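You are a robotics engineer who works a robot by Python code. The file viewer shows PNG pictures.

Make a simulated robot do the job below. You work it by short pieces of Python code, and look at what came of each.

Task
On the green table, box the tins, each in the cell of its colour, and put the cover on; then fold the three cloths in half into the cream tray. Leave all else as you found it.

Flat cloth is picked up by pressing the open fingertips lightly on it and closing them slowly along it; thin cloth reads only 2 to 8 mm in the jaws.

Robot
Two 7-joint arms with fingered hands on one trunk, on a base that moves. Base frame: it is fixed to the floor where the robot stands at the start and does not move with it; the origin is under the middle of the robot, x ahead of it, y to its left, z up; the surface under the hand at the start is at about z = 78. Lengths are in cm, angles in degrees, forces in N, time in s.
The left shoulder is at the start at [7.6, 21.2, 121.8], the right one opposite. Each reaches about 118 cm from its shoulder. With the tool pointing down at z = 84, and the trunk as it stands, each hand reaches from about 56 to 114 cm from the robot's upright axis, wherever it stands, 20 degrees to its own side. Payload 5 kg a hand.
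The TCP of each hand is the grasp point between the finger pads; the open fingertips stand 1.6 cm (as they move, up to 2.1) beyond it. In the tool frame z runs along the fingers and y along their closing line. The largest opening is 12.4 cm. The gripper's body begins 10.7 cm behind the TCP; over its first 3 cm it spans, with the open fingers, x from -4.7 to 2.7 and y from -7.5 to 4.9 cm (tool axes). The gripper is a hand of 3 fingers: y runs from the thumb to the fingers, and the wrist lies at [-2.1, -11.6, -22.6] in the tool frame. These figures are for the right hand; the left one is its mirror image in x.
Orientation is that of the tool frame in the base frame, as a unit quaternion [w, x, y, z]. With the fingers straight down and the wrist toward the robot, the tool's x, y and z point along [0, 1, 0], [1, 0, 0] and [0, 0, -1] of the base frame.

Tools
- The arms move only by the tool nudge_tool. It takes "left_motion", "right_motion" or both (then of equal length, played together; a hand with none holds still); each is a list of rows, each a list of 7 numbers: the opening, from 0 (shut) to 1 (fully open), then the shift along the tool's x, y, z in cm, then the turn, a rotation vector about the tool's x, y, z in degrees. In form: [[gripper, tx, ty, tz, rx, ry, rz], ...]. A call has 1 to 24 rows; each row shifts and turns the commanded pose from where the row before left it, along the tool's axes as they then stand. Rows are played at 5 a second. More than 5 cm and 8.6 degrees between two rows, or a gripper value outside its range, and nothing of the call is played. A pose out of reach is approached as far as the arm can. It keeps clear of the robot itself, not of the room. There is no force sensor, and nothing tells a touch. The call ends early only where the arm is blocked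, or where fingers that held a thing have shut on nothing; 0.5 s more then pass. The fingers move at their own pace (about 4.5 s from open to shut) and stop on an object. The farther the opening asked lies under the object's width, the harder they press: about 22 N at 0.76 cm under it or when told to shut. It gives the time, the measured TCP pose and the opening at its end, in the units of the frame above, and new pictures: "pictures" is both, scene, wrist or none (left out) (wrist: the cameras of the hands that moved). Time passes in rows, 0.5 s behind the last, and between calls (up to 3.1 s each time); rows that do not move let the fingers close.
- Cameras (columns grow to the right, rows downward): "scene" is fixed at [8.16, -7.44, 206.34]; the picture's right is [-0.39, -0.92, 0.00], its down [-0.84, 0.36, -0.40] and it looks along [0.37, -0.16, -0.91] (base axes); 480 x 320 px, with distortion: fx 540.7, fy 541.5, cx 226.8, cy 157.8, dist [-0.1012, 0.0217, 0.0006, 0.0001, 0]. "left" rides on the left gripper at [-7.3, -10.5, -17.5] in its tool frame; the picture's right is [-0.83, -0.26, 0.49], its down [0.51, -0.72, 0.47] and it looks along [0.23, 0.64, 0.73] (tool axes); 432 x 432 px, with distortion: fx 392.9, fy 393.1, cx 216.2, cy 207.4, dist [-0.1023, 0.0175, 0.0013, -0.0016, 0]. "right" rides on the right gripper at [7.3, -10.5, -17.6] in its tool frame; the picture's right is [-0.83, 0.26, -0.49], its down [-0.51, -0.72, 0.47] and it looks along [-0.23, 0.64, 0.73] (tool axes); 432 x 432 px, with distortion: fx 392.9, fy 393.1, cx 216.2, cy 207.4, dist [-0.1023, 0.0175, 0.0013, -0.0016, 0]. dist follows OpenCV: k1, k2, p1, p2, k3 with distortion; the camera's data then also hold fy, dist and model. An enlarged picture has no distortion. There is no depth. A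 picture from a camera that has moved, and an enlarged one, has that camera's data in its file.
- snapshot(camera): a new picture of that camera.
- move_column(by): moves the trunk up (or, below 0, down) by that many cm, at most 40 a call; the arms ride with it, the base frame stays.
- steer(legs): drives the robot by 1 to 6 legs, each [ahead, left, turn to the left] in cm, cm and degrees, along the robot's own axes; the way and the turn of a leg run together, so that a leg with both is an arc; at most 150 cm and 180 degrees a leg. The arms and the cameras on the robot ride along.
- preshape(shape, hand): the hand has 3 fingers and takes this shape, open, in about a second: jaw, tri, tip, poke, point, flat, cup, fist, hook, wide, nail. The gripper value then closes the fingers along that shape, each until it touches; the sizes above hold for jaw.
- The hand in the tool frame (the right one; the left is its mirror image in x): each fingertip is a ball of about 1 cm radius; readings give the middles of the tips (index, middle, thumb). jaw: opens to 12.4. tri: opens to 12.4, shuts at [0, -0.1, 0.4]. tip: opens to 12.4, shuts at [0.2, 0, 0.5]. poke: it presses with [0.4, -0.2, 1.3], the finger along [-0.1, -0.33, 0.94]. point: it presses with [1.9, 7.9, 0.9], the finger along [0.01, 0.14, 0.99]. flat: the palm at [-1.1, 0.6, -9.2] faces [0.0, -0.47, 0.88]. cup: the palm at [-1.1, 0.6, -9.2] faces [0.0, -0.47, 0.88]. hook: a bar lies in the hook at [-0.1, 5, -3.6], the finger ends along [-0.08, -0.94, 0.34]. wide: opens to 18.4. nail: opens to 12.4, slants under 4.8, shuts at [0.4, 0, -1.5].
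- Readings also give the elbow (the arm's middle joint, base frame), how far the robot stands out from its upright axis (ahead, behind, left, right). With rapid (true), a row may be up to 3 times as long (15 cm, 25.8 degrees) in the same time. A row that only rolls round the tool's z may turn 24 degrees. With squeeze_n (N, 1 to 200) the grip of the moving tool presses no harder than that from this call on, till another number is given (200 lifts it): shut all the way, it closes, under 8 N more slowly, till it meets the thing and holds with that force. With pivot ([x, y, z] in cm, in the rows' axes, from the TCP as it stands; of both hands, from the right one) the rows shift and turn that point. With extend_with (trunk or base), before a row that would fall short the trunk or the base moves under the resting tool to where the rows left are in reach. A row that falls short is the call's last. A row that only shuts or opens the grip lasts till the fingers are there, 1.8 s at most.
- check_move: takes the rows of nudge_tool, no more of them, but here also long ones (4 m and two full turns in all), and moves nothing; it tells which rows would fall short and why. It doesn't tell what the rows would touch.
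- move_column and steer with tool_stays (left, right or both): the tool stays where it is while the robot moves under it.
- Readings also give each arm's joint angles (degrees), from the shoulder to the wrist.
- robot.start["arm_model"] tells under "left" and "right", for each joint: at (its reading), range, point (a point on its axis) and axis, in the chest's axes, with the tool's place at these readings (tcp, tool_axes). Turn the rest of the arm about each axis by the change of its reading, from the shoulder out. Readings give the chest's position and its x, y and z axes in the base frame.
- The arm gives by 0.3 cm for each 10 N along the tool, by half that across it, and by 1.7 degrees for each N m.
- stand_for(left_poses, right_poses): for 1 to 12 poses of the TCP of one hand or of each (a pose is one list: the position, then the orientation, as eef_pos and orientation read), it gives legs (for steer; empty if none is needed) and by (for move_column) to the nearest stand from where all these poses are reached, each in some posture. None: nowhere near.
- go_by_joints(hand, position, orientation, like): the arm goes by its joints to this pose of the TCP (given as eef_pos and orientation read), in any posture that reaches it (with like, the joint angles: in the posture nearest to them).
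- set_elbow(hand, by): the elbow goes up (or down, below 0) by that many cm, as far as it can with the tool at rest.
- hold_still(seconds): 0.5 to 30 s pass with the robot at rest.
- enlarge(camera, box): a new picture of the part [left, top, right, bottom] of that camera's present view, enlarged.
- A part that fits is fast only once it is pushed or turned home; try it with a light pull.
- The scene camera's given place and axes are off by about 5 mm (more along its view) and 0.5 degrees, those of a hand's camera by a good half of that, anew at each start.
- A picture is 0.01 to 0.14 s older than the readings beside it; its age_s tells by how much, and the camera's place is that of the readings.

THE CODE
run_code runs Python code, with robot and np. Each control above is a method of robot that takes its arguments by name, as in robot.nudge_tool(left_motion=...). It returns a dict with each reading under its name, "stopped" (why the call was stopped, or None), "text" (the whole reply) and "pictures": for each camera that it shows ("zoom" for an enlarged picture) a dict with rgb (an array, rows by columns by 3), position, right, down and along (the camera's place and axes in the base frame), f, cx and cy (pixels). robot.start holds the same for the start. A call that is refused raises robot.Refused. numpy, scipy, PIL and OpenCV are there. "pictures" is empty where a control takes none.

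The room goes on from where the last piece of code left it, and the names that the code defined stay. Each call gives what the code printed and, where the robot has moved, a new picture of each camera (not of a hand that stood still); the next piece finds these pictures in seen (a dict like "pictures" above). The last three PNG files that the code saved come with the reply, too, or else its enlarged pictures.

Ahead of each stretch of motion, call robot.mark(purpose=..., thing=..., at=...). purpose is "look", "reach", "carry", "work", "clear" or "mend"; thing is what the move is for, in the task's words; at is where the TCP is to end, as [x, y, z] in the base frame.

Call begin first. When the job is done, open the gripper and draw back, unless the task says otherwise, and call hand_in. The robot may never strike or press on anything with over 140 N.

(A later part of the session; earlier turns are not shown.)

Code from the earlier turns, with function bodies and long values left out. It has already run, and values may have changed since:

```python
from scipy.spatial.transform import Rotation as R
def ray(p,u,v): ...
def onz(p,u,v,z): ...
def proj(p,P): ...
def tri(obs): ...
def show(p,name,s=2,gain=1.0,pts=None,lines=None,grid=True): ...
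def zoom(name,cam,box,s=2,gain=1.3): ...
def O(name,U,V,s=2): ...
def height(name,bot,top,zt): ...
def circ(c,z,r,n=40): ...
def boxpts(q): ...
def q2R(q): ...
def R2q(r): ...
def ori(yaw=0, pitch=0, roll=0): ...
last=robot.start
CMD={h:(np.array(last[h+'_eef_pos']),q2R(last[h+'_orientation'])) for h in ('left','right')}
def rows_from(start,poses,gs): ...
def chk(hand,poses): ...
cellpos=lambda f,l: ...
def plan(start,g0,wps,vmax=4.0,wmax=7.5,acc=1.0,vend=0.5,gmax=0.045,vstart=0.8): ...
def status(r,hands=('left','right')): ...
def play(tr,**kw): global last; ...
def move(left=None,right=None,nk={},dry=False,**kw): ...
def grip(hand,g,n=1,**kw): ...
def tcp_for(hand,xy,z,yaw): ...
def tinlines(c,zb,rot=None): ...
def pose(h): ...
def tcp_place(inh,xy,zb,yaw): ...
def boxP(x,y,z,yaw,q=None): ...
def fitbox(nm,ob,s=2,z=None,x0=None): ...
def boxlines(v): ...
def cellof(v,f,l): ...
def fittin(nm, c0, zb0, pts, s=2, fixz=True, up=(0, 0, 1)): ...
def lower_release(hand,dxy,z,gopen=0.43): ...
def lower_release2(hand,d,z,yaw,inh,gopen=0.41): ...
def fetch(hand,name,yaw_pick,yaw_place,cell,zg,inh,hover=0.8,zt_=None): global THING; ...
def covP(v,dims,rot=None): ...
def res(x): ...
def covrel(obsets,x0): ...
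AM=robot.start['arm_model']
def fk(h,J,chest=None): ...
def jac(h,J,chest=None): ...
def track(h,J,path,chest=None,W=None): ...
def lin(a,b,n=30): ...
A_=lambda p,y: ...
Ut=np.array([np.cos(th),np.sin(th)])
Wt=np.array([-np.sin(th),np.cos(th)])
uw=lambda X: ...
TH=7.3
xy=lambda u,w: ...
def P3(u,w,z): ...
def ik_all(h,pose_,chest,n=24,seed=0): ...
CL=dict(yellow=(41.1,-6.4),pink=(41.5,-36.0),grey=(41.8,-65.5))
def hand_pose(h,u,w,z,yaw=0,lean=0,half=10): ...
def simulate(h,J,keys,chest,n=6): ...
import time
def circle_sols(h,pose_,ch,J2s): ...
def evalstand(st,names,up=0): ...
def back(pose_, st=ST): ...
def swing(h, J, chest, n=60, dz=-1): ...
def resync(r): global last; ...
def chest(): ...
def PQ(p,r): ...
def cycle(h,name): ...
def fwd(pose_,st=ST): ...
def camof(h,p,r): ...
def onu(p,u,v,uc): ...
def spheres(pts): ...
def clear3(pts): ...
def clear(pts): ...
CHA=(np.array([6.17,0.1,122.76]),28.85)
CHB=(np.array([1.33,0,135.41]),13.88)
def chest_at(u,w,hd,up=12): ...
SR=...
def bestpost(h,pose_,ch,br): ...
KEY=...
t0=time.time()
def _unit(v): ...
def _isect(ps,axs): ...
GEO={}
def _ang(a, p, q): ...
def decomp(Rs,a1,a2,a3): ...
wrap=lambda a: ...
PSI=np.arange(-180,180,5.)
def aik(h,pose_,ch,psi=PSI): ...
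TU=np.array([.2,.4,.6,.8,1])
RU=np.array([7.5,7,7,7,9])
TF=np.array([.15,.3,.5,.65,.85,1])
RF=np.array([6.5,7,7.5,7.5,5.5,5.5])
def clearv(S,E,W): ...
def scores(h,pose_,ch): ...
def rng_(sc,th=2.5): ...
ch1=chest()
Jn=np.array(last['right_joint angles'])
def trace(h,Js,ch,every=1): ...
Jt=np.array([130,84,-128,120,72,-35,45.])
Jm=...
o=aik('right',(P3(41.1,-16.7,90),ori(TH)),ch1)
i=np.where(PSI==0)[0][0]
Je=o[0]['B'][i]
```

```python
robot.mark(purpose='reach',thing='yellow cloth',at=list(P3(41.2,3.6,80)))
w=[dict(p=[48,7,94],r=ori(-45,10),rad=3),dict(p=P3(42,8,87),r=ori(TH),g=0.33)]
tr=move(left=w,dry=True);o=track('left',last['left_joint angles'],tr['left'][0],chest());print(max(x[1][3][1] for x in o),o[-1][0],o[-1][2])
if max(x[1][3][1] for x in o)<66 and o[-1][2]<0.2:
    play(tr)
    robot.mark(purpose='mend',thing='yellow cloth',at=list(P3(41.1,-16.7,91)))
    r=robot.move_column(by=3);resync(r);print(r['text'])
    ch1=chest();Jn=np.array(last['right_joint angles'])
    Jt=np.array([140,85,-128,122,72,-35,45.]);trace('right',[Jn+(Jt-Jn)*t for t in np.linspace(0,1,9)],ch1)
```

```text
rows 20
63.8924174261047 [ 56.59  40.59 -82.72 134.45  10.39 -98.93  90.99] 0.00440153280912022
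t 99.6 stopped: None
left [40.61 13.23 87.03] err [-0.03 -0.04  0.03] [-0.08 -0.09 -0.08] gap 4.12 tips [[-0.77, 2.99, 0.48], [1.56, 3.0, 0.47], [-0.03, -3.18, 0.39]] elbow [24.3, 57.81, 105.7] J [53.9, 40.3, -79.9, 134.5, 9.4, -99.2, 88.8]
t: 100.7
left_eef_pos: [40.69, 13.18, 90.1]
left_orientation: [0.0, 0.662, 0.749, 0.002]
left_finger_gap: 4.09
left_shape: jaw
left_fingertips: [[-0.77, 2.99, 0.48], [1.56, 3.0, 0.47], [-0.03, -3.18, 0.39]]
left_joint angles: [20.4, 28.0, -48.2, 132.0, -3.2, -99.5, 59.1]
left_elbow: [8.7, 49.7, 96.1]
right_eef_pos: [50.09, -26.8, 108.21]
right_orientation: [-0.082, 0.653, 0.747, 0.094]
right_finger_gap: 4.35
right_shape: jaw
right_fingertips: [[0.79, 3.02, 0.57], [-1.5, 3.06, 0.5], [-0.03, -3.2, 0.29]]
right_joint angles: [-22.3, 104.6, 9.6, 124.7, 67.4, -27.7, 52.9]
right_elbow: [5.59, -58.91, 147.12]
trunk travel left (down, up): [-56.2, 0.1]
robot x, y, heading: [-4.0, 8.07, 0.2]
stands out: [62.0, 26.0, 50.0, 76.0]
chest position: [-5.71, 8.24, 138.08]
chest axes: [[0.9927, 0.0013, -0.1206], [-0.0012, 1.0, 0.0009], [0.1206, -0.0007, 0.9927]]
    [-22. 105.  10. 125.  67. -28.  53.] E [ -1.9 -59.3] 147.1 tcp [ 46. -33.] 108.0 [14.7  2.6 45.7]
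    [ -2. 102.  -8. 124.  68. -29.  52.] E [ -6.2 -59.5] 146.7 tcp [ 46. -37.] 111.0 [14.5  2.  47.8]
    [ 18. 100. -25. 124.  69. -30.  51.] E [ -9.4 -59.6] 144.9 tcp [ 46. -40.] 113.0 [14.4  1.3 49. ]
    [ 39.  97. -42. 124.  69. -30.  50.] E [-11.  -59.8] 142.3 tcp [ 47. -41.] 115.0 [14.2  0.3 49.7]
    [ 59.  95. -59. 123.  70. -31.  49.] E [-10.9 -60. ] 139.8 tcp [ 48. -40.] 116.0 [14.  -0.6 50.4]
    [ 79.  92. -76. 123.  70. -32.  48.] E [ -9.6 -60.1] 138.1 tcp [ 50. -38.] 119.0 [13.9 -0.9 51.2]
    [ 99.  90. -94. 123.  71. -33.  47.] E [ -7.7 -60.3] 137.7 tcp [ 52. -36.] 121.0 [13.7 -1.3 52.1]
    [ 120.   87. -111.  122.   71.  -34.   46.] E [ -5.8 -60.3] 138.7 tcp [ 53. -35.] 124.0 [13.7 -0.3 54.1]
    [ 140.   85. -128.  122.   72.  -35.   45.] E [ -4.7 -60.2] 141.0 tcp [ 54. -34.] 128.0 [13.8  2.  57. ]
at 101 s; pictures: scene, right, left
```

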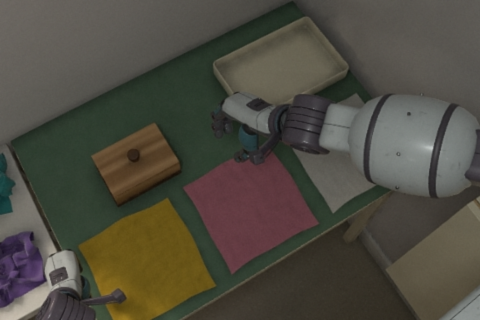

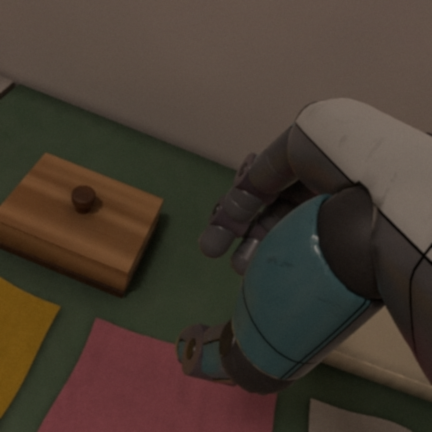

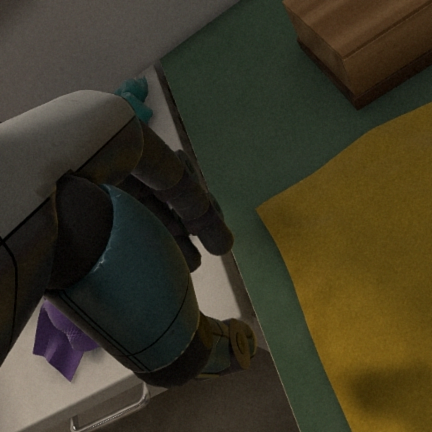

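```python
def pathinfo(Ja,Jb,ch,h='right'):
    F=[fk(h,Ja+(Jb-Ja)*t,ch) for t in np.linspace(0,1,13)]
    T_=np.array([f[2] for f in F]);d=_unit(T_[-1]-T_[0]);L=np.linalg.norm(T_[-1]-T_[0]);s=np.clip((T_-T_[0])@d,0,L)
    dev=np.linalg.norm(T_-T_[0]-s[:,None]*d,axis=1).max()
    c=np.array([clear3(f[0]) for f in F]).min(0);return c,dev,min(T_[0,2],T_[-1,2])-T_[:,2].min(),min(f[0][3][2] for f in F)
out=[]
for u in (48,54,60):
  for w in (-36,-30,-24):
    for z in (108,114,120):
        ps=(P3(u,w,z),ori(TH,10));o=aik('right',ps,ch1,np.arange(85,150,2.5))
        if o is None: continue
        for J,E in zip(o[0]['B'],o[1]):
            if J[0]<90 or J[0]>160 or J[2]<-140 or J[2]>0 or J[1]<60: continue
            c,dev,sink,zmin=pathinfo(Jn,J,ch1);out.append((round(zmin,1),round(dev,1),round(sink,1),u,w,z,J.round().tolist(),uw(E).round().tolist(),round(E[2]),c.round(1).tolist()))
out.sort(key=lambda x:-x[0])
for x in out[:6]: print(x)
print()
for x in sorted([x for x in out if x[0]>136.3],key=lambda x:x[6][1])[:8]: print(x)
```

```text
(np.float64(137.7), np.float64(7.0), np.float64(0.0), 48, -36, 120, [128.0, 87.0, -118.0, 129.0, 62.0, -54.0, 45.0], [-6.0, -60.0], 139, [13.7, -1.3, 45.7])
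(np.float64(137.2), np.float64(6.4), np.float64(0.0), 48, -36, 114, [97.0, 87.0, -95.0, 129.0, 54.0, -50.0, 48.0], [-6.0, -60.0], 137, [13.7, -1.8, 45.7])
(np.float64(137.2), np.float64(7.3), np.float64(0.0), 48, -36, 114, [133.0, 86.0, -133.0, 129.0, 53.0, -48.0, 50.0], [-5.0, -60.0], 139, [13.7, -2.4, 45.7])
(np.float64(137.2), np.float64(6.3), np.float64(0.0), 48, -30, 120, [124.0, 82.0, -115.0, 134.0, 57.0, -57.0, 56.0], [-2.0, -60.0], 141, [13.7, -1.8, 45.7])
(np.float64(137.1), np.float64(6.1), np.float64(0.0), 48, -30, 120, [136.0, 81.0, -129.0, 134.0, 57.0, -55.0, 57.0], [-2.0, -60.0], 143, [13.7, -1.9, 45.7])
(np.float64(137.1), np.float64(5.9), np.float64(0.0), 48, -30, 120, [146.0, 79.0, -139.0, 134.0, 57.0, -53.0, 59.0], [-2.0, -60.0], 145, [13.7, -1.9, 45.7])

(np.float64(136.6), np.float64(6.8), np.float64(0.0), 54, -36, 120, [143.0, 76.0, -139.0, 122.0, 62.0, -46.0, 50.0], [0.0, -59.0], 146, [13.7, -3.4, 45.7])
(np.float64(136.7), np.float64(7.2), np.float64(0.0), 54, -36, 120, [137.0, 78.0, -131.0, 122.0, 62.0, -48.0, 48.0], [0.0, -60.0], 144, [13.7, -3.0, 45.7])
(np.float64(137.1), np.float64(5.9), np.float64(0.0), 48, -30, 120, [146.0, 79.0, -139.0, 134.0, 57.0, -53.0, 59.0], [-2.0, -60.0], 145, [13.7, -1.9, 45.7])
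(np.float64(136.7), np.float64(7.5), np.float64(0.0), 54, -36, 120, [128.0, 79.0, -121.0, 122.0, 62.0, -50.0, 47.0], [0.0, -60.0], 143, [13.7, -2.5, 45.7])
(np.float64(136.6), np.float64(5.9), np.float64(0.0), 48, -30, 114, [135.0, 79.0, -137.0, 134.0, 47.0, -50.0, 64.0], [-1.0, -60.0], 143, [13.7, -2.5, 45.1])
(np.float64(136.7), np.float64(7.6), np.float64(0.0), 54, -36, 120, [118.0, 80.0, -110.0, 122.0, 62.0, -52.0, 46.0], [0.0, -60.0], 141, [13.7, -2.3, 45.7])
(np.float64(136.4), np.float64(7.6), np.float64(0.0), 54, -36, 120, [106.0, 80.0, -97.0, 122.0, 62.0, -54.0, 44.0], [0.0, -60.0], 139, [13.7, -2.6, 45.7])
(np.float64(137.1), np.float64(6.1), np.float64(0.0), 48, -30, 120, [136.0, 81.0, -129.0, 134.0, 57.0, -55.0, 57.0], [-2.0, -60.0], 143, [13.7, -1.9, 45.7])
at 101 s; pictures: none, as the robot has not moved
```

```python
def gbj(hand,ps,like):
    global last
    r=robot.go_by_joints(hand=hand,position=[float(x) for x in ps[0]],orientation=[float(x) for x in R2q(ps[1])],like=[float(x) for x in like])
    last=r;CMD[hand]=(np.array(r[hand+'_eef_pos']),q2R(r[hand+'_orientation']));status(r,[hand]);return r
r=gbj('right',(P3(48,-30,120),ori(TH,10)),[136,81,-129,134,57,-55,57])
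Jn=np.array(last['right_joint angles']);ch1=chest()
out=[]
for u in (54,58,62):
  for w in (-20,-14,-8):
    for z in (100,106):
        ps=(P3(u,w,z),ori(TH,10));o=aik('right',ps,ch1,np.arange(20,150,5.))
        if o is None: continue
        for J,E,psi in zip(o[0]['B'],o[1],np.arange(20,150,5.)):
            if J[0]<0 or J[0]>160 or J[2]<-140 or J[2]>0 or J[5]<-108: continue
            c,dev,sink,zmin=pathinfo(Jn,J,ch1)
            Fs=[clear3(fk('right',Jn+(J-Jn)*t,ch1)[0])[1] for t in np.linspace(0,1,13)]
            if min(Fs)>Fs[0]-0.5 and dev<15 and sink<3: out.append((psi,round(dev,1),round(sink,1),u,w,z,J.round().tolist(),uw(E).round().tolist(),round(E[2]),np.round(Fs,0).tolist()))
out.sort(key=lambda x:x[0])
for x in out[:10]: print(x)
```

```text
t 110.1 stopped: None
right [ 51.34 -23.67 119.94] err [0. 0. 0.] [0. 0. 0.] gap 4.35 tips [[0.79, 3.02, 0.57], [-1.5, 3.06, 0.5], [-0.03, -3.2, 0.29]] elbow [5.7, -59.71, 141.71] J [129.6, 81.6, -121.4, 133.8, 56.3, -56.1, 56.3]
(np.float64(95.0), np.float64(2.8), np.float64(0.0), 58, -8, 106, [92.0, 48.0, -101.0, 124.0, 32.0, -69.0, 84.0], [25.0, -50.0], 135, [3.0, 3.0, 4.0, 4.0, 4.0, 4.0, 3.0, 3.0, 3.0, 3.0, 3.0, 4.0, 5.0])
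(np.float64(95.0), np.float64(3.5), np.float64(0.0), 62, -8, 106, [93.0, 46.0, -100.0, 118.0, 34.0, -66.0, 81.0], [26.0, -48.0], 135, [3.0, 4.0, 4.0, 4.0, 4.0, 4.0, 4.0, 3.0, 3.0, 4.0, 4.0, 6.0, 7.0])
(np.float64(100.0), np.float64(3.2), np.float64(0.0), 54, -8, 100, [93.0, 48.0, -111.0, 127.0, 23.0, -68.0, 93.0], [24.0, -50.0], 134, [3.0, 3.0, 4.0, 4.0, 4.0, 4.0, 3.0, 3.0, 2.0, 2.0, 3.0, 4.0, 5.0])
(np.float64(100.0), np.float64(2.3), np.float64(0.0), 54, -8, 106, [99.0, 49.0, -109.0, 130.0, 30.0, -69.0, 90.0], [24.0, -50.0], 138, [3.0, 3.0, 4.0, 4.0, 4.0, 4.0, 4.0, 4.0, 4.0, 4.0, 4.0, 5.0, 6.0])
(np.float64(100.0), np.float64(2.2), np.float64(0.0), 58, -14, 106, [99.0, 54.0, -108.0, 124.0, 33.0, -61.0, 83.0], [20.0, -53.0], 138, [3.0, 3.0, 4.0, 4.0, 4.0, 4.0, 4.0, 3.0, 3.0, 2.0, 2.0, 2.0, 3.0])
(np.float64(100.0), np.float64(3.6), np.float64(0.0), 58, -8, 100, [93.0, 46.0, -109.0, 122.0, 25.0, -65.0, 90.0], [26.0, -49.0], 134, [3.0, 3.0, 4.0, 4.0, 4.0, 4.0, 3.0, 3.0, 3.0, 3.0, 4.0, 5.0, 7.0])
(np.float64(100.0), np.float64(2.7), np.float64(0.0), 58, -8, 106, [99.0, 47.0, -108.0, 124.0, 32.0, -66.0, 88.0], [25.0, -49.0], 138, [3.0, 4.0, 4.0, 5.0, 5.0, 5.0, 4.0, 4.0, 4.0, 5.0, 5.0, 6.0, 7.0])
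(np.float64(100.0), np.float64(2.8), np.float64(0.0), 62, -14, 106, [98.0, 52.0, -107.0, 118.0, 35.0, -59.0, 80.0], [22.0, -51.0], 138, [3.0, 3.0, 4.0, 4.0, 4.0, 4.0, 4.0, 4.0, 3.0, 3.0, 3.0, 4.0, 4.0])
(np.float64(100.0), np.float64(4.1), np.float64(0.0), 62, -8, 100, [93.0, 44.0, -108.0, 116.0, 28.0, -62.0, 88.0], [27.0, -47.0], 134, [3.0, 4.0, 4.0, 4.0, 4.0, 4.0, 4.0, 4.0, 4.0, 4.0, 5.0, 7.0, 8.0])
(np.float64(100.0), np.float64(3.4), np.float64(0.0), 62, -8, 106, [98.0, 45.0, -107.0, 118.0, 34.0, -63.0, 85.0], [27.0, -48.0], 138, [3.0, 4.0, 4.0, 5.0, 5.0, 5.0, 5.0, 5.0, 5.0, 5.0, 6.0, 8.0, 9.0])
at 110 s; pictures: scene, right
```

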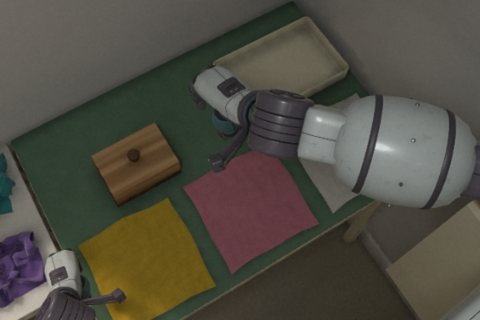

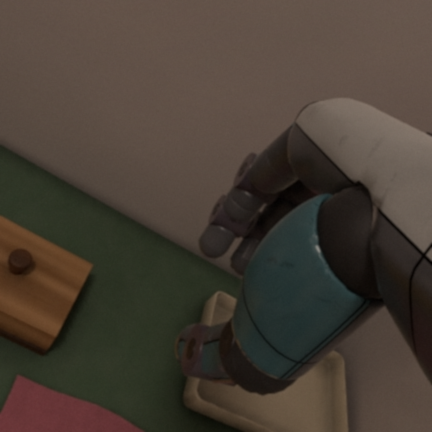

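```python
def psi_of(h,J,ch):
    pts=fk(h,J,ch)[0];S,E,W=pts[1],pts[3],pts[5];n=_unit(W-S);dn=_unit(np.array([0,0,-1])-(-n[2])*n);sd=np.cross(n,dn)*(1 if h=='left' else -1)
    return np.degrees(np.arctan2((E-S)@sd,(E-S)@dn))
best=[]
for u,w,z in [(62,-8,106),(62,-2,104),(58,-4,104),(66,-6,104)]:
    o=aik('right',(P3(u,w,z),ori(TH,10)),ch1,np.array([85,90,95,100.]))
    for Jm,psi in zip(o[0]['B'],(85,90,95,100)):
        c1,d1,s1,_=pathinfo(Jn,Jm,ch1)
        for pe in [(P3(41.1,-16.7,90),ori(TH)),(P3(46,-16.7,93),ori(TH))]:
            Je=aik('right',pe,ch1,np.array([22.]))[0]['B'][0];c2,d2,s2,_=pathinfo(Jm,Je,ch1)
            print(u,w,z,psi,Jm.round(),c1.round(1),round(d1),'|',Je.round(),c2.round(1),round(d2),round(s2,1))
```

```text
62 -8 106 85 [ 81.  46. -86. 118.  32. -71.  73.] [14.1  0.6 41.2] 4 | [  0.  19.  -7. 133.  13. -85.  12.] [25.5  5.1 17.2] 11 0.0
62 -8 106 85 [ 81.  46. -86. 118.  32. -71.  73.] [14.1  0.6 41.2] 4 | [  9.  19.  -9. 129.  14. -90.  13.] [25.5  5.1 16.5] 9 0.0
62 -8 106 90 [ 87.  46. -93. 118.  33. -68.  77.] [14.1  1.9 42.5] 4 | [  0.  19.  -7. 133.  13. -85.  12.] [25.4  5.7 16.8] 13 0.0
62 -8 106 90 [ 87.  46. -93. 118.  33. -68.  77.] [14.1  1.9 42.5] 4 | [  9.  19.  -9. 129.  14. -90.  13.] [25.4  5.7 16.2] 11 0.0
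62 -8 106 95 [  93.   46. -100.  118.   34.  -66.   81.] [14.1  2.7 42.7] 3 | [  0.  19.  -7. 133.  13. -85.  12.] [25.6  7.  16.5] 15 0.0
62 -8 106 95 [  93.   46. -100.  118.   34.  -66.   81.] [14.1  2.7 42.7] 3 | [  9.  19.  -9. 129.  14. -90.  13.] [25.6  7.  15.9] 13 0.0
62 -8 106 100 [  98.   45. -107.  118.   34.  -63.   85.] [14.1  2.7 42.7] 3 | [  0.  19.  -7. 133.  13. -85.  12.] [26.   8.9 16.3] 18 0.0
62 -8 106 100 [  98.   45. -107.  118.   34.  -63.   85.] [14.1  2.7 42.7] 3 | [  9.  19.  -9. 129.  14. -90.  13.] [26.   8.9 15.7] 15 0.0
62 -2 104 85 [ 81.  40. -89. 117.  29. -74.  78.] [14.1  2.5 39.7] 5 | [  0.  19.  -7. 133.  13. -85.  12.] [29.5  9.8 16.2] 10 0.0
62 -2 104 85 [ 81.  40. -89. 117.  29. -74.  78.] [14.1  2.5 39.7] 5 | [  9.  19.  -9. 129.  14. -90.  13.] [29.5 10.4 15.7] 8 0.0
62 -2 104 90 [ 86.  39. -95. 117.  30. -72.  82.] [14.1  2.7 40.7] 5 | [  0.  19.  -7. 133.  13. -85.  12.] [29.5 10.4 15.9] 12 0.0
62 -2 104 90 [ 86.  39. -95. 117.  30. -72.  82.] [14.1  2.7 40.7] 5 | [  9.  19.  -9. 129.  14. -90.  13.] [29.5 11.1 15.6] 10 0.0
62 -2 104 95 [  91.   39. -101.  117.   31.  -70.   86.] [14.1  2.7 40.7] 4 | [  0.  19.  -7. 133.  13. -85.  12.] [29.8 11.1 15.6] 14 0.0
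62 -2 104 95 [  91.   39. -101.  117.   31.  -70.   86.] [14.1  2.7 40.7] 4 | [  9.  19.  -9. 129.  14. -90.  13.] [29.8 11.7 15.3] 12 0.0
62 -2 104 100 [  96.   38. -107.  117.   32.  -67.   90.] [14.1  2.7 40.7] 4 | [  0.  19.  -7. 133.  13. -85.  12.] [30.3 11.8 15.4] 16 0.0
62 -2 104 100 [  96.   38. -107.  117.   32.  -67.   90.] [14.1  2.7 40.7] 4 | [  9.  19.  -9. 129.  14. -90.  13.] [30.3 12.4 15.1] 14 0.0
58 -4 104 85 [ 79.  44. -89. 123.  28. -75.  79.] [14.1  1.1 39.6] 4 | [  0.  19.  -7. 133.  13. -85.  12.] [27.   6.8 16.9] 9 0.0
58 -4 104 85 [ 79.  44. -89. 123.  28. -75.  79.] [14.1  1.1 39.6] 4 | [  9.  19.  -9. 129.  14. -90.  13.] [27.   6.8 16.3] 7 0.0
58 -4 104 90 [ 85.  44. -95. 123.  29. -73.  83.] [14.1  2.3 40.7] 4 | [  0.  19.  -7. 133.  13. -85.  12.] [26.9  7.6 16.5] 11 0.0
58 -4 104 90 [ 85.  44. -95. 123.  29. -73.  83.] [14.1  2.3 40.7] 4 | [  9.  19.  -9. 129.  14. -90.  13.] [26.9  7.6 16. ] 9 0.0
58 -4 104 95 [  91.   43. -102.  123.   29.  -71.   87.] [14.1  2.7 40.7] 4 | [  0.  19.  -7. 133.  13. -85.  12.] [27.2  8.9 16.2] 13 0.0
58 -4 104 95 [  91.   43. -102.  123.   29.  -71.   87.] [14.1  2.7 40.7] 4 | [  9.  19.  -9. 129.  14. -90.  13.] [27.2  8.9 15.7] 11 0.0
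58 -4 104 100 [  97.   42. -108.  123.   30.  -69.   92.] [14.1  2.7 40.7] 3 | [  0.  19.  -7. 133.  13. -85.  12.] [27.8 10.4 15.9] 15 0.0
58 -4 104 100 [  97.   42. -108.  123.   30.  -69.   92.] [14.1  2.7 40.7] 3 | [  9.  19.  -9. 129.  14. -90.  13.] [27.8 10.7 15.4] 14 0.0
66 -6 104 85 [ 81.  42. -87. 111.  31. -68.  73.] [14.1  1.9 39.8] 5 | [  0.  19.  -7. 133.  13. -85.  12.] [28.3  8.8 16.6] 12 0.0
66 -6 104 85 [ 81.  42. -87. 111.  31. -68.  73.] [14.1  1.9 39.8] 5 | [  9.  19.  -9. 129.  14. -90.  13.] [28.3  8.8 16. ] 10 0.0
66 -6 104 90 [ 86.  42. -94. 111.  32. -66.  77.] [14.1  2.7 40.7] 5 | [  0.  19.  -7. 133.  13. -85.  12.] [28.2  9.5 16.2] 14 0.0
66 -6 104 90 [ 86.  42. -94. 111.  32. -66.  77.] [14.1  2.7 40.7] 5 | [  9.  19.  -9. 129.  14. -90.  13.] [28.2  9.5 15.8] 12 0.0
66 -6 104 95 [  91.   41. -100.  111.   33.  -64.   81.] [14.1  2.7 40.7] 5 | [  0.  19.  -7. 133.  13. -85.  12.] [28.4 10.2 15.9] 16 0.0
66 -6 104 95 [  91.   41. -100.  111.   33.  -64.   81.] [14.1  2.7 40.7] 5 | [  9.  19.  -9. 129.  14. -90.  13.] [28.4 10.5 15.5] 14 0.0
66 -6 104 100 [  96.   40. -106.  111.   34.  -61.   85.] [14.1  2.7 40.7] 5 | [  0.  19.  -7. 133.  13. -85.  12.] [28.9 11.  15.7] 18 0.0
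66 -6 104 100 [  96.   40. -106.  111.   34.  -61.   85.] [14.1  2.7 40.7] 5 | [  9.  19.  -9. 129.  14. -90.  13.] [28.9 11.7 15.3] 16 0.0
at 110 s; pictures: none, as the robot has not moved
```

```python
pm=(P3(62,-2,104),ori(TH,10));Jm=aik('right',pm,ch1,np.array([90.]))[0]['B'][0]
r=gbj('right',pm,Jm)
Jn=np.array(last['right_joint angles'])
if not r['stopped'] and np.abs(Jn-Jm).max()<12:
    robot.mark(purpose='reach',thing='yellow cloth',at=list(P3(41.1,-16.7,79.6)))
    pe=(P3(41.1,-16.9,88),ori(TH));Je=aik('right',pe,chest(),np.array([22.]))[0]['B'][0];print(Je,pathinfo(Jn,Je,chest()))
    r=gbj('right',pe,Je)
    print(psi_of('right',last['right_joint angles'],chest()),psi_of('left',last['left_joint angles'],chest()))
    zoom('rr6','scene',[440,180,480,240],s=2,gain=1.8)
    zoom('Ry','right',[0,0,432,432],s=2,gain=1.8)
    zoom('Ly','left',[0,0,432,432],s=2,gain=2.0)
```

```text
t 113.4 stopped: None
right [ 61.78   5.95 104.04] err [0. 0. 0.] [0. 0. 0.] gap 4.35 tips [[0.79, 3.02, 0.57], [-1.5, 3.06, 0.5], [-0.03, -3.2, 0.29]] elbow [34.31, -40.5, 128.3] J [83.1, 39.6, -91.3, 116.9, 29.7, -73.0, 79.6]
[ -1.27  18.66  -6.94 131.13  12.21 -82.43  11.07] (array([29.51, 10.04, 16.11]), np.float64(10.65371307245656), np.float64(0.0), np.float64(92.30920321387987))
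t 119.0 stopped: None
right [ 42.93 -11.54  88.05] err [0. 0. 0.] [0. 0. 0.] gap 4.35 tips [[0.79, 3.02, 0.57], [-1.5, 3.06, 0.5], [-0.03, -3.2, 0.29]] elbow [-6.72, -27.98, 92.41] J [-1.3, 19.1, -7.1, 131.2, 12.4, -82.2, 11.4]
22.5093599019235 35.592421301714715
at 119 s; pictures: scene, right, rr6.png, Ry.png, Ly.png
```

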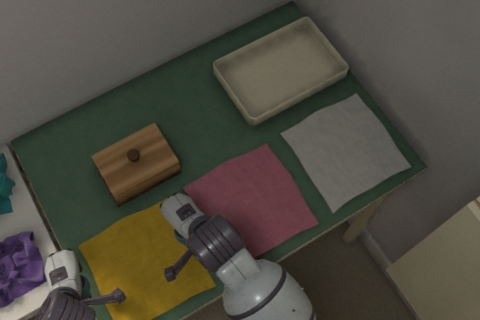

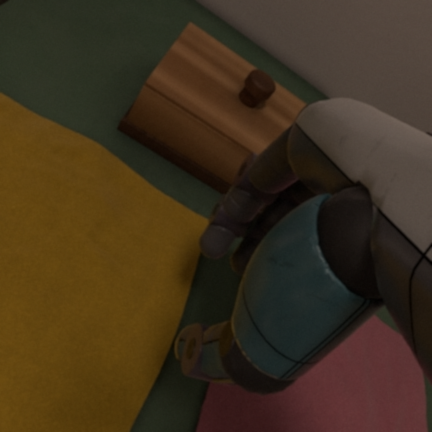

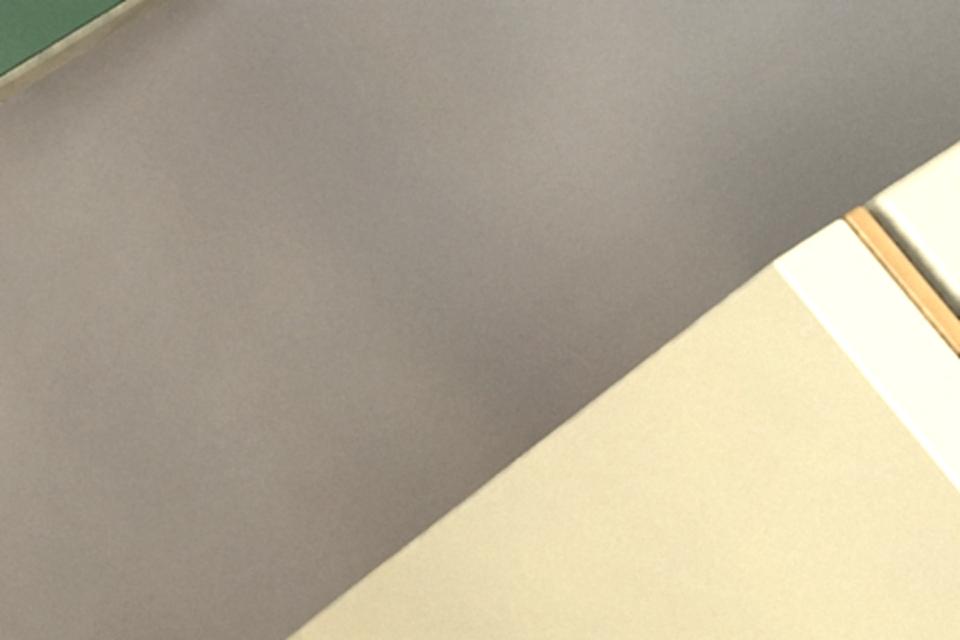

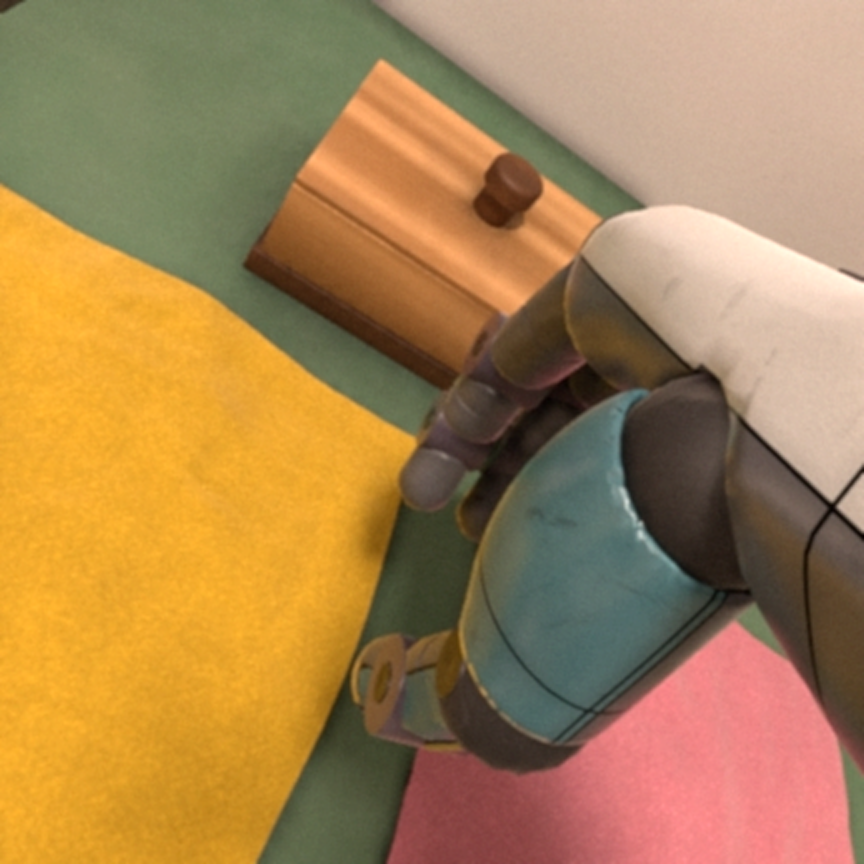

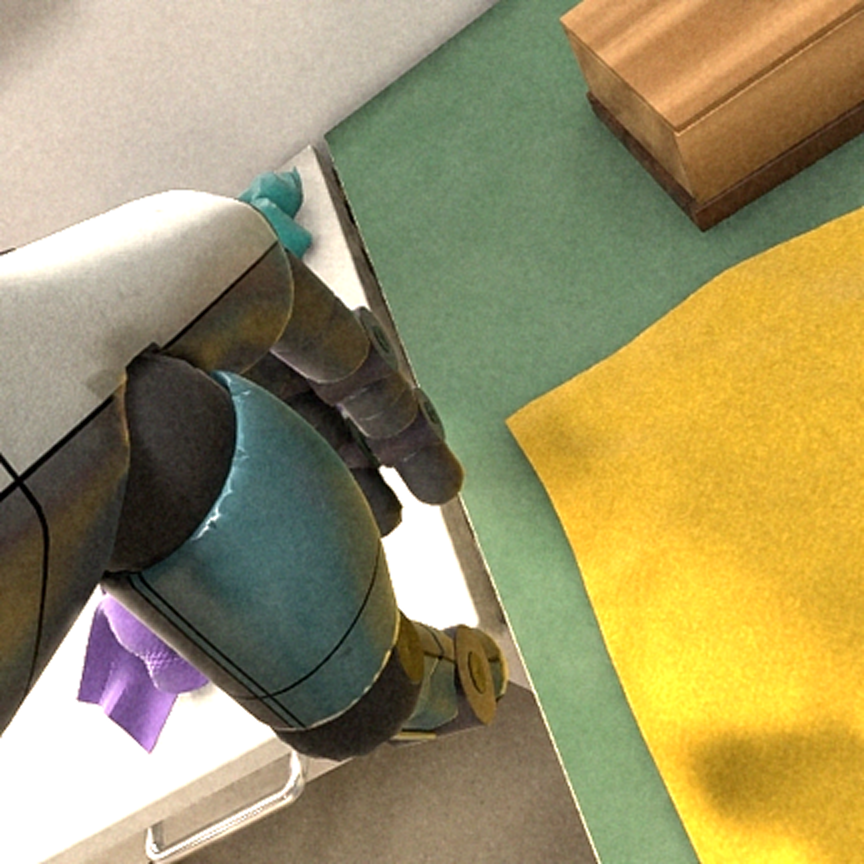

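```python
CHC=(np.array([-1.71,0.15,138.08]),6.93)
def chest_at(u,w,hd,up=15):
    ups=[0,12,15];cs=[CHA,CHB,CHC]
    cp=np.array([np.polyval(np.polyfit(ups,[c[0][j] for c in cs],2),up) for j in range(3)]);pt=np.polyval(np.polyfit(ups,[c[1] for c in cs],2),up)
    Rz=R.from_euler('z',TH+hd,degrees=True).as_matrix();return (Rz@cp+P3(u,w,0),Rz@R.from_euler('y',pt,degrees=True).as_matrix())
print('leg',uw(onz(*O('rr3',335,285),0)),uw(onz(*O('rr3',312,255),0)))
def simk(h,J,keys,ch,base,n=3):
    path=[];[path.extend(lin(a,b,n)) for a,b in zip(keys[:-1],keys[1:])]
    o=track(h,J,path,ch);g=GEO[h];Js=np.array([x[0] for x in o]);c=np.array([clear3(x[1]) for x in o])
    body=min(np.linalg.norm(x[1][3][:2]-xy(*base[:2])) for x in o)
    return dict(err=max(x[2] for x in o),lim=np.minimum(Js-g['lo'],g['hi']-Js).min(0),c=c.min(0),body=body,o=o,J=Js[-1],j4=Js[:,3].min())
def cyc(h,name):
    u,w=CL[name];s=1 if h=='left' else -1;ln=-9 if name=='grey' else 0
    hp=lambda u,w,z,pt,ln:(P3(u,w+s*10.3,z),ori(TH,pt,ln))
    k=[hp(u,w,86,0,ln),hp(u,w,79.6,0,ln),hp(u+1,w,92,0,ln)]
    if name=='yellow': k=[hp(45,-22,93,0,0),hp(49,-40,95,5,-2)]
    return k+[hp(55,-62.5,95,10,-6),hp(66,-62.5,90,10,-6),hp(74.5,-62.5,82,10,-6),hp(73,-62.5,90,10,-6)]
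def bestpsi(h,name,ch,base,psis):
    keys=cyc(h,name);o=aik(h,keys[0],ch,np.array(psis,float));b=(-99,)
    if o is None: return b
    for J,ps in zip(o[0]['B'],psis):
        r=simk(h,J,keys,ch,base,2)
        sc=min(r['c'][0]+1,r['c'][1],r['c'][2]-1,r['lim'].min()/1.5,r['body']-22,(r['j4']-15)/3)-10*(r['err']>0.2)*(1+r['err'])
        if sc>b[0]: b=(round(float(sc),1),ps,r['c'].round(1).tolist(),round(float(r['body'])),round(float(r['lim'].min())),round(float(r['j4'])))
    return b
t0=time.time();RES=[]
for up in (15,11,7):
  for u in (1,):
    for w in (-2,-6,-10):
      for hd in (-8,-15,-22):
        ch=chest_at(u,w,hd,up);row={}
        for name in ('yellow','pink','grey'):
            row[name]=(bestpsi('left',name,ch,(u,w),[45,65,85]),bestpsi('right',name,ch,(u,w),[0,10,20,30] if name!='grey' else [-45,-35,-25,-15]))
        RES.append((min(min(a[0],b[0]) for a,b in row.values()),up,u,w,hd,row))
RES.sort(key=lambda x:-x[0]);print(time.time()-t0)
for x in RES[:7]: print(x)
print([x for x in RES if x[1]==15][:2])
```

```text
leg [ 30.44 -76.73] [ 33.69 -76.54]
4.858699798583984
(-1.2, 7, 1, -2, -15, {'yellow': ((1.8, 85, [29.8, 23.2, 18.4], 52, 3, 58), (-1.2, 0, [4.9, -1.2, 5.4], 29, 6, 69)), 'pink': ((1.8, 85, [29.8, 23.2, 18.4], 52, 3, 58), (-1.2, 0, [4.9, 2.4, 4.4], 21, 5, 69)), 'grey': ((5.6, 65, [27.9, 13.5, 16.9], 44, 8, 58), (3.7, -45, [3.1, 11.8, 6.6], 43, 6, 69))})
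(-1.3, 11, 1, -2, -22, {'yellow': ((3.3, 85, [29.8, 23.2, 18.4], 50, 5, 54), (-1.3, 0, [4.9, -1.3, 11.9], 28, 15, 53)), 'pink': ((3.5, 85, [29.8, 23.2, 18.4], 51, 5, 54), (-0.2, 0, [4.9, 1.8, 10.6], 22, 13, 53)), 'grey': ((8.4, 85, [27.9, 13.5, 18.0], 47, 13, 54), (4.1, -25, [3.1, 5.1, 7.1], 35, 14, 53))})
(-1.5, 15, 1, -2, -22, {'yellow': ((6.8, 85, [29.8, 23.2, 18.4], 43, 10, 35), (-1.5, 0, [4.9, -1.5, 17.4], 27, 22, 32)), 'pink': ((6.8, 85, [29.8, 23.2, 18.4], 43, 11, 35), (-0.1, 0, [4.9, 1.5, 14.0], 22, 19, 32)), 'grey': ((6.8, 85, [27.9, 13.5, 18.0], 42, 11, 35), (4.1, -35, [3.1, 5.8, 12.9], 35, 15, 32))})
(-1.5, 11, 1, -2, -15, {'yellow': ((4.8, 85, [29.8, 23.2, 18.4], 47, 7, 46), (-1.0, 0, [4.9, -1.0, 10.4], 28, 12, 59)), 'pink': ((4.8, 85, [29.8, 23.2, 18.4], 47, 7, 46), (-1.5, 10, [4.9, -1.5, 10.6], 27, 13, 59)), 'grey': ((5.6, 65, [27.9, 13.5, 18.0], 41, 8, 46), (4.1, -25, [3.1, 6.1, 5.8], 36, 12, 59))})
(-3.7, 11, 1, -6, -8, {'yellow': ((4.9, 85, [29.8, 23.2, 18.4], 46, 7, 49), (-3.7, 0, [4.9, -3.7, 8.4], 27, 6, 71)), 'pink': ((4.5, 85, [29.8, 23.2, 18.4], 46, 7, 49), (-3.5, 10, [4.9, -3.5, 8.3], 25, 7, 71)), 'grey': ((4.8, 65, [27.9, 13.5, 17.8], 40, 7, 49), (4.1, -35, [3.1, 9.3, 5.9], 36, 8, 71))})
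(-4.0, 11, 1, -6, -15, {'yellow': ((4.5, 85, [29.8, 23.2, 18.4], 49, 7, 56), (-4.0, 0, [4.9, -4.0, 9.6], 27, 9, 66)), 'pink': ((4.5, 85, [29.8, 23.2, 18.4], 50, 7, 56), (-2.3, 0, [4.9, -0.1, 8.4], 20, 10, 66)), 'grey': ((8.2, 65, [27.9, 13.5, 17.7], 43, 12, 56), (4.1, -25, [3.1, 5.7, 5.2], 33, 11, 66))})
(-4.1, 15, 1, -6, -22, {'yellow': ((6.5, 85, [29.8, 23.2, 18.4], 46, 10, 48), (-4.1, 0, [4.9, -4.1, 16.7], 26, 20, 43)), 'pink': ((6.7, 85, [29.8, 23.2, 18.4], 46, 10, 48), (-0.9, 0, [4.9, -0.6, 14.2], 21, 20, 43)), 'grey': ((11.0, 65, [27.9, 13.5, 18.0], 40, 16, 48), (4.1, -35, [3.1, 5.5, 12.0], 32, 11, 43))})
[(-1.5, 15, 1, -2, -22, {'yellow': ((6.8, 85, [29.8, 23.2, 18.4], 43, 10, 35), (-1.5, 0, [4.9, -1.5, 17.4], 27, 22, 32)), 'pink': ((6.8, 85, [29.8, 23.2, 18.4], 43, 11, 35), (-0.1, 0, [4.9, 1.5, 14.0], 22, 19, 32)), 'grey': ((6.8, 85, [27.9, 13.5, 18.0], 42, 11, 35), (4.1, -35, [3.1, 5.8, 12.9], 35, 15, 32))}), (-4.1, 15, 1, -6, -22, {'yellow': ((6.5, 85, [29.8, 23.2, 18.4], 46, 10, 48), (-4.1, 0, [4.9, -4.1, 16.7], 26, 20, 43)), 'pink': ((6.7, 85, [29.8, 23.2, 18.4], 46, 10, 48), (-0.9, 0, [4.9, -0.6, 14.2], 21, 20, 43)), 'grey': ((11.0, 65, [27.9, 13.5, 18.0], 40, 16, 48), (4.1, -35, [3.1, 5.5, 12.0], 32, 11, 43))})]
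at 119 s; pictures: none, as the robot has not moved
```

```python
def hpose(h,u,w,z,pt=0,ln=0,half=10.3): return (P3(u,w+(half if h=='left' else -half),z),ori(TH,pt,ln))
def chain(st,up,psi_set=3):
    ch=chest_at(*st,up);out={}
    lay=lambda h:[hpose(h,58,-62,92,0,-4),hpose(h,66,-62,90,4,-5),hpose(h,74.5,-62,81.5,8,-5),hpose(h,74,-62,90,8,-5)]
    mid=lambda h:hpose(h,57,-46,95,0,-2)
    for h,ps in (('right',psi_set),('left',75)):
        o=aik(h,mid(h),ch,np.array([float(ps)]))
        if o is None: return None
        J=o[0]['B'][0]
        r=simk(h,J,[mid(h)]+lay(h)+[mid(h),hpose(h,41.5,-36,86),hpose(h,41.5,-36,79.6),hpose(h,42.5,-36,92),mid(h)]+lay(h),ch,st,2)
        out[h]=(round(float(r['err']),1),r['c'].round(1).tolist(),round(float(r['body'])),r['lim'].round().astype(int).tolist(),round(float(r['j4'])))
    return out
for up in (15,11,8):
  for st in [(1,-2,-15),(1,-2,-22),(1,2,-22),(1,2,-30),(4,2,-22),(4,-2,-12),(4,6,-28)]:
    print(up,st,chain(st,up))
```

```text
15 (1, -2, -15) {'right': (0.0, [4.6, 0.2, 12.8], 24, [68, 25, 126, 20, 135, 20, 121], 41), 'left': (5.2, [29.5, 29.7, 17.5], 38, [95, 1, 45, 16, 134, 7, 58], 18)}
15 (1, -2, -22) {'right': (0.0, [4.6, -0.1, 14.2], 25, [71, 27, 133, 23, 134, 21, 118], 28), 'left': (0.0, [29.5, 29.7, 18.5], 42, [95, 12, 48, 24, 134, 5, 56], 34)}
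15 (1, 2, -22) {'right': (118.9, [-15.7, -9.0, 16.2], 43, [1, 1, 1, 1, 1, 1, 1], 3), 'left': (125.8, [29.5, 29.7, 18.2], 39, [1, 1, 1, 1, 1, 1, 1], 3)}
15 (1, 2, -30) {'right': (195.1, [4.6, 2.5, 18.1], 42, [1, 1, 1, 1, 1, 1, 1], 3), 'left': (0.0, [29.5, 29.7, 18.5], 44, [95, 15, 51, 25, 134, 3, 53], 31)}
15 (4, 2, -22) {'right': (0.0, [4.6, 2.6, 13.3], 26, [71, 27, 130, 23, 132, 20, 113], 27), 'left': (0.0, [29.5, 29.7, 18.5], 40, [95, 4, 46, 22, 133, 2, 53], 24)}
15 (4, -2, -12) {'right': (0.0, [4.6, 1.3, 10.9], 23, [64, 23, 120, 16, 136, 19, 122], 53), 'left': (3.5, [29.5, 29.7, 17.7], 38, [95, 1, 42, 25, 134, 5, 56], 27)}
15 (4, 6, -28) {'right': (148.7, [-10.7, -5.5, 14.0], 44, [1, 5, 1, 1, 1, 1, 1], 3), 'left': (176.8, [29.5, 29.7, 18.7], 40, [1, 1, 1, 1, 1, 1, 1], 3)}
11 (1, -2, -15) {'right': (0.0, [4.6, 0.5, 7.6], 23, [75, 23, 123, 13, 136, 14, 126], 58), 'left': (0.3, [29.5, 29.7, 18.3], 46, [84, 10, 44, 20, 131, 1, 55], 45)}
11 (1, -2, -22) {'right': (0.0, [4.6, -0.1, 8.9], 24, [77, 25, 132, 16, 137, 14, 126], 51), 'left': (1.3, [29.5, 29.7, 18.2], 49, [83, 20, 47, 17, 130, 1, 52], 53)}
11 (1, 2, -22) {'right': (0.0, [4.6, 1.9, 9.4], 26, [80, 26, 130, 19, 135, 14, 121], 43), 'left': (1.0, [29.5, 29.7, 18.3], 47, [83, 13, 47, 22, 130, 1, 52], 42)}
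11 (1, 2, -30) {'right': (0.0, [4.6, 1.4, 11.2], 27, [84, 27, 139, 23, 133, 16, 117], 29), 'left': (1.9, [29.5, 29.7, 18.2], 51, [82, 24, 50, 19, 129, 1, 49], 52)}
11 (4, 2, -22) {'right': (0.0, [4.6, 2.8, 7.9], 25, [77, 25, 127, 16, 135, 13, 122], 51), 'left': (1.9, [29.5, 29.7, 18.2], 48, [82, 14, 45, 21, 128, 1, 48], 48)}
11 (4, -2, -12) {'right': (0.0, [4.6, 1.8, 5.8], 21, [71, 21, 117, 9, 135, 12, 126], 66), 'left': (1.0, [29.5, 29.7, 18.2], 45, [83, 7, 41, 19, 130, 1, 53], 48)}
11 (4, 6, -28) {'right': (0.0, [4.6, 4.2, 9.9], 28, [83, 28, 132, 22, 132, 14, 114], 31), 'left': (2.0, [29.5, 29.7, 18.3], 48, [81, 15, 47, 23, 126, 1, 46], 44)}
8 (1, -2, -15) {'right': (0.0, [4.6, 0.7, 4.0], 23, [79, 23, 122, 8, 136, 8, 129], 66), 'left': (1.8, [29.5, 29.7, 17.7], 50, [75, 13, 44, 17, 126, 1, 52], 54)}
8 (1, -2, -22) {'right': (0.0, [4.6, -0.1, 5.3], 24, [82, 25, 131, 11, 137, 9, 129], 61), 'left': (2.1, [29.5, 29.7, 17.9], 53, [73, 22, 45, 13, 124, 1, 46], 62)}
8 (1, 2, -22) {'right': (0.0, [4.6, 1.8, 5.9], 26, [85, 26, 129, 15, 136, 9, 125], 53), 'left': (1.9, [29.5, 29.7, 17.9], 51, [74, 16, 46, 18, 124, 1, 47], 52)}
8 (1, 2, -30) {'right': (0.0, [4.6, 1.2, 7.5], 27, [88, 26, 138, 18, 136, 11, 123], 44), 'left': (2.1, [29.5, 29.7, 18.1], 55, [72, 27, 47, 15, 122, 1, 41], 61)}
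8 (4, 2, -22) {'right': (0.0, [4.6, 2.7, 4.4], 25, [82, 25, 126, 12, 135, 8, 125], 60), 'left': (2.1, [29.5, 29.7, 18.2], 51, [70, 17, 42, 17, 120, 1, 40], 57)}
8 (4, -2, -12) {'right': (0.0, [4.6, 2.2, 2.2], 21, [76, 21, 116, 5, 134, 7, 128], 73), 'left': (1.9, [29.5, 29.7, 17.9], 49, [73, 10, 40, 16, 124, 1, 47], 57)}
8 (4, 6, -28) {'right': (0.0, [4.6, 4.1, 6.3], 28, [87, 27, 131, 18, 134, 9, 120], 45), 'left': (2.4, [29.5, 29.7, 18.4], 52, [69, 18, 44, 20, 119, 1, 38], 53)}
at 119 s; pictures: none, as the robot has not moved
```

```python
lay=lambda h:[hpose(h,59,-62,92,0,-4),hpose(h,66,-62,90,3,-5),hpose(h,74.5,-62,81.5,8,-5),hpose(h,74,-62,90,8,-5)]
def fmt(r): return 'err%.1f c%s body%.0f lim%.0f j4 %.0f'%(r['err'],r['c'].round(1),r['body'],r['lim'].min(),r['j4'])
for st in [(1,-3,-18),(1,-5,-15),(1,-5,-20),(1,-8,-14)]:
  for up in (15,12):
    ch=chest_at(*st,up);print(st,up)
    h='left';J=aik(h,hpose(h,41.5,-36,86),ch,np.array([80.]))[0]['B'][0]
    print('   L',fmt(simk(h,J,[hpose(h,41.5,-36,86),hpose(h,41.5,-36,79.6),hpose(h,42.5,-36,92),hpose(h,58,-48,94)]+lay(h),ch,st,2)))
    h='right';J=aik(h,hpose(h,41.5,-36,86),ch,np.array([5.]))[0]['B'][0]
    for T_ in [(57,-44),(58,-50)]:
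        r=simk(h,J,[hpose(h,41.5,-36,86),hpose(h,41.5,-36,79.6),hpose(h,42.5,-36,92),hpose(h,*T_,94)],ch,st,2)
        s='   R to %s %s psi %.0f'%(T_,fmt(r),psi_of(h,r['J'],ch))
        for ps in (-10,-18):
            J2=aik(h,hpose(h,*T_,94),ch,np.array([float(ps)]))[0]['B'][0];s+=' | %d: '%ps+fmt(simk(h,J2,[hpose(h,*T_,94)]+lay(h),ch,st,2))
        print(s)
```

```text
(1, -3, -18) 15
   L err0.0 c[29.5 30.2 18.5] body41 lim8 j4 31
   R to (57, -44) err0.0 c[21.1  7.1 13.2] body24 lim20 j4 101 psi 3 | -10: err0.0 c[ 4.6  5.  12.5] body37 lim26 j4 39 | -18: err0.0 c[ 4.6  8.3 12.3] body36 lim23 j4 39
   R to (58, -50) err0.0 c[15.1  5.1 13.9] body24 lim20 j4 93 psi 4 | -10: err0.0 c[ 4.6  5.6 13.2] body39 lim26 j4 39 | -18: err0.0 c[ 4.6  8.9 13.2] body38 lim25 j4 39
(1, -3, -18) 12
   L err0.0 c[29.5 30.2 18.5] body47 lim5 j4 48
   R to (57, -44) err0.0 c[21.1  7.2  9.4] body24 lim15 j4 107 psi 3 | -10: err0.0 c[4.6 5.6 8.4] body39 lim20 j4 54 | -18: err0.0 c[4.6 9.3 8.4] body37 lim19 j4 54
   R to (58, -50) err0.0 c[15.1  4.6 10. ] body24 lim15 j4 100 psi 4 | -10: err0.0 c[4.6 6.2 9.1] body40 lim21 j4 54 | -18: err0.0 c[ 4.6 10.   9.3] body40 lim20 j4 54
(1, -5, -15) 15
   L err0.0 c[29.5 30.2 18.5] body41 lim8 j4 35
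   R to (57, -44) err0.0 c[21.1  6.6 12.6] body24 lim18 j4 104 psi 3 | -10: err0.0 c[ 4.6  4.4 11.5] body36 lim24 j4 48 | -18: err0.0 c[ 4.6  7.9 11.3] body35 lim23 j4 48
   R to (58, -50) err0.0 c[15.1  4.  13.2] body24 lim18 j4 97 psi 5 | -10: err0.0 c[ 4.6  5.  12.1] body38 lim25 j4 48 | -18: err0.0 c[ 4.6  8.6 12.1] body37 lim24 j4 48
(1, -5, -15) 12
   L err0.0 c[29.5 30.2 18.5] body47 lim5 j4 50
   R to (57, -44) err0.0 c[21.1  6.8  8.9] body23 lim12 j4 110 psi 3 | -10: err0.0 c[4.6 5.1 7.5] body37 lim19 j4 60 | -18: err0.0 c[4.6 9.  7.4] body36 lim18 j4 60
   R to (58, -50) err0.0 c[15.1  3.6  9.3] body23 lim12 j4 104 psi 5 | -10: err0.0 c[4.6 5.7 8.1] body39 lim20 j4 60 | -18: err0.0 c[4.6 9.7 8.3] body38 lim19 j4 60
(1, -5, -20) 15
   L err0.0 c[29.5 30.2 18.5] body44 lim8 j4 42
   R to (57, -44) err0.0 c[21.1  6.5 13.5] body24 lim20 j4 101 psi 4 | -10: err0.0 c[ 4.6  3.9 12.5] body36 lim26 j4 41 | -18: err0.0 c[ 4.6  7.3 12.2] body34 lim21 j4 41
   R to (58, -50) err0.0 c[15.1  3.9 14.1] body24 lim20 j4 94 psi 5 | -10: err0.0 c[ 4.6  4.5 13.1] body38 lim27 j4 41 | -18: err0.0 c[ 4.6  7.9 13.1] body37 lim23 j4 41
(1, -5, -20) 12
   L err0.0 c[29.5 30.2 18.5] body50 lim4 j4 55
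   R to (57, -44) err0.0 c[21.1  6.5  9.7] body24 lim14 j4 108 psi 4 | -10: err0.0 c[4.6 4.5 8.5] body37 lim21 j4 55 | -18: err0.0 c[4.6 8.2 8.3] body36 lim19 j4 55
   R to (58, -50) err0.0 c[15.1  3.3 10.2] body24 lim14 j4 101 psi 5 | -10: err0.0 c[4.6 5.1 9.1] body39 lim21 j4 55 | -18: err0.0 c[4.6 8.9 9.1] body38 lim20 j4 55
(1, -8, -14) 15
   L err0.0 c[29.5 30.2 18.5] body43 lim10 j4 43
   R to (57, -44) err0.0 c[21.1  5.5 12.5] body24 lim15 j4 107 psi 4 | -10: err0.0 c[ 4.6  3.  10.9] body34 lim24 j4 54 | -18: err0.0 c[ 4.6  6.7 10.6] body33 lim22 j4 54
   R to (58, -50) err0.0 c[15.1  2.  12.8] body24 lim15 j4 101 psi 5 | -10: err0.0 c[ 4.6  3.7 11.3] body36 lim24 j4 54 | -18: err0.0 c[ 4.6  7.5 11.2] body35 lim23 j4 54
(1, -8, -14) 12
   L err0.0 c[29.5 30.2 18.5] body48 lim6 j4 56
   R to (57, -44) err0.0 c[21.1  4.9  8.8] body23 lim10 j4 113 psi 4 | -10: err0.0 c[4.6 3.8 7. ] body36 lim19 j4 65 | -18: err0.0 c[4.6 7.9 6.7] body34 lim17 j4 65
   R to (58, -50) err0.0 c[15.1  1.7  9. ] body23 lim10 j4 107 psi 5 | -10: err0.0 c[4.6 4.5 7.3] body38 lim19 j4 65 | -18: err0.0 c[4.6 8.7 7.4] body37 lim18 j4 65
at 119 s; pictures: none, as the robot has not moved
```

```python
for z in (78.2,78.5):
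    print(z,'L',[uw(onz(*O('Ly',*u),z)).round(2) for u in [(506,420),(570,550),(640,730),(700,863),(727,270)]],'box',uw(onz(*O('Ly',702,231),z)))
for z in (77.9,78.2):
    print(z,'R',[uw(onz(*O('Ry',*u),z)).round(2) for u in [(415,437),(370,610),(260,863),(200,288)]],'box',uw(onz(*O('Ry',243,264),z)))
print('box scene',uw(boxP(66.42,-7.25,78,8.16)['b_nl']),'left earlier',uw(boxP(65.85,-7.72,78.45,7.45)['b_nl']))
print(height('Ly',(702,231),(676,130),78.4)[1],height('Ry',(243,264),(296,178),78.0)[1])
zoom('pg','scene',[170,80,430,290],s=2,gain=1.4)
```

```text
78.2 L [array([54.36,  6.24]), array([46.34,  6.05]), array([38.58,  6.49]), array([34.12,  6.48]), array([55.3, -6.5])] box [58.3  -6.84]
78.5 L [array([54.13,  6.19]), array([46.19,  5.99]), array([38.51,  6.43]), array([34.09,  6.42]), array([55.06, -6.43])] box [58.02 -6.76]
77.9 R [array([ 53.13, -18.  ]), array([ 43.84, -18.82]), array([ 34.07, -18.16]), array([54.14, -5.6 ])] box [56.93 -6.53]
78.2 R [array([ 52.88, -17.91]), array([ 43.7 , -18.72]), array([ 34.03, -18.07]), array([53.88, -5.65])] box [56.64 -6.56]
box scene [58.24 -6.57] left earlier [57.73 -6.89]
[58.46  0.33 84.89] [57.29  0.35 84.28]
at 119 s; pictures: pg.png
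```

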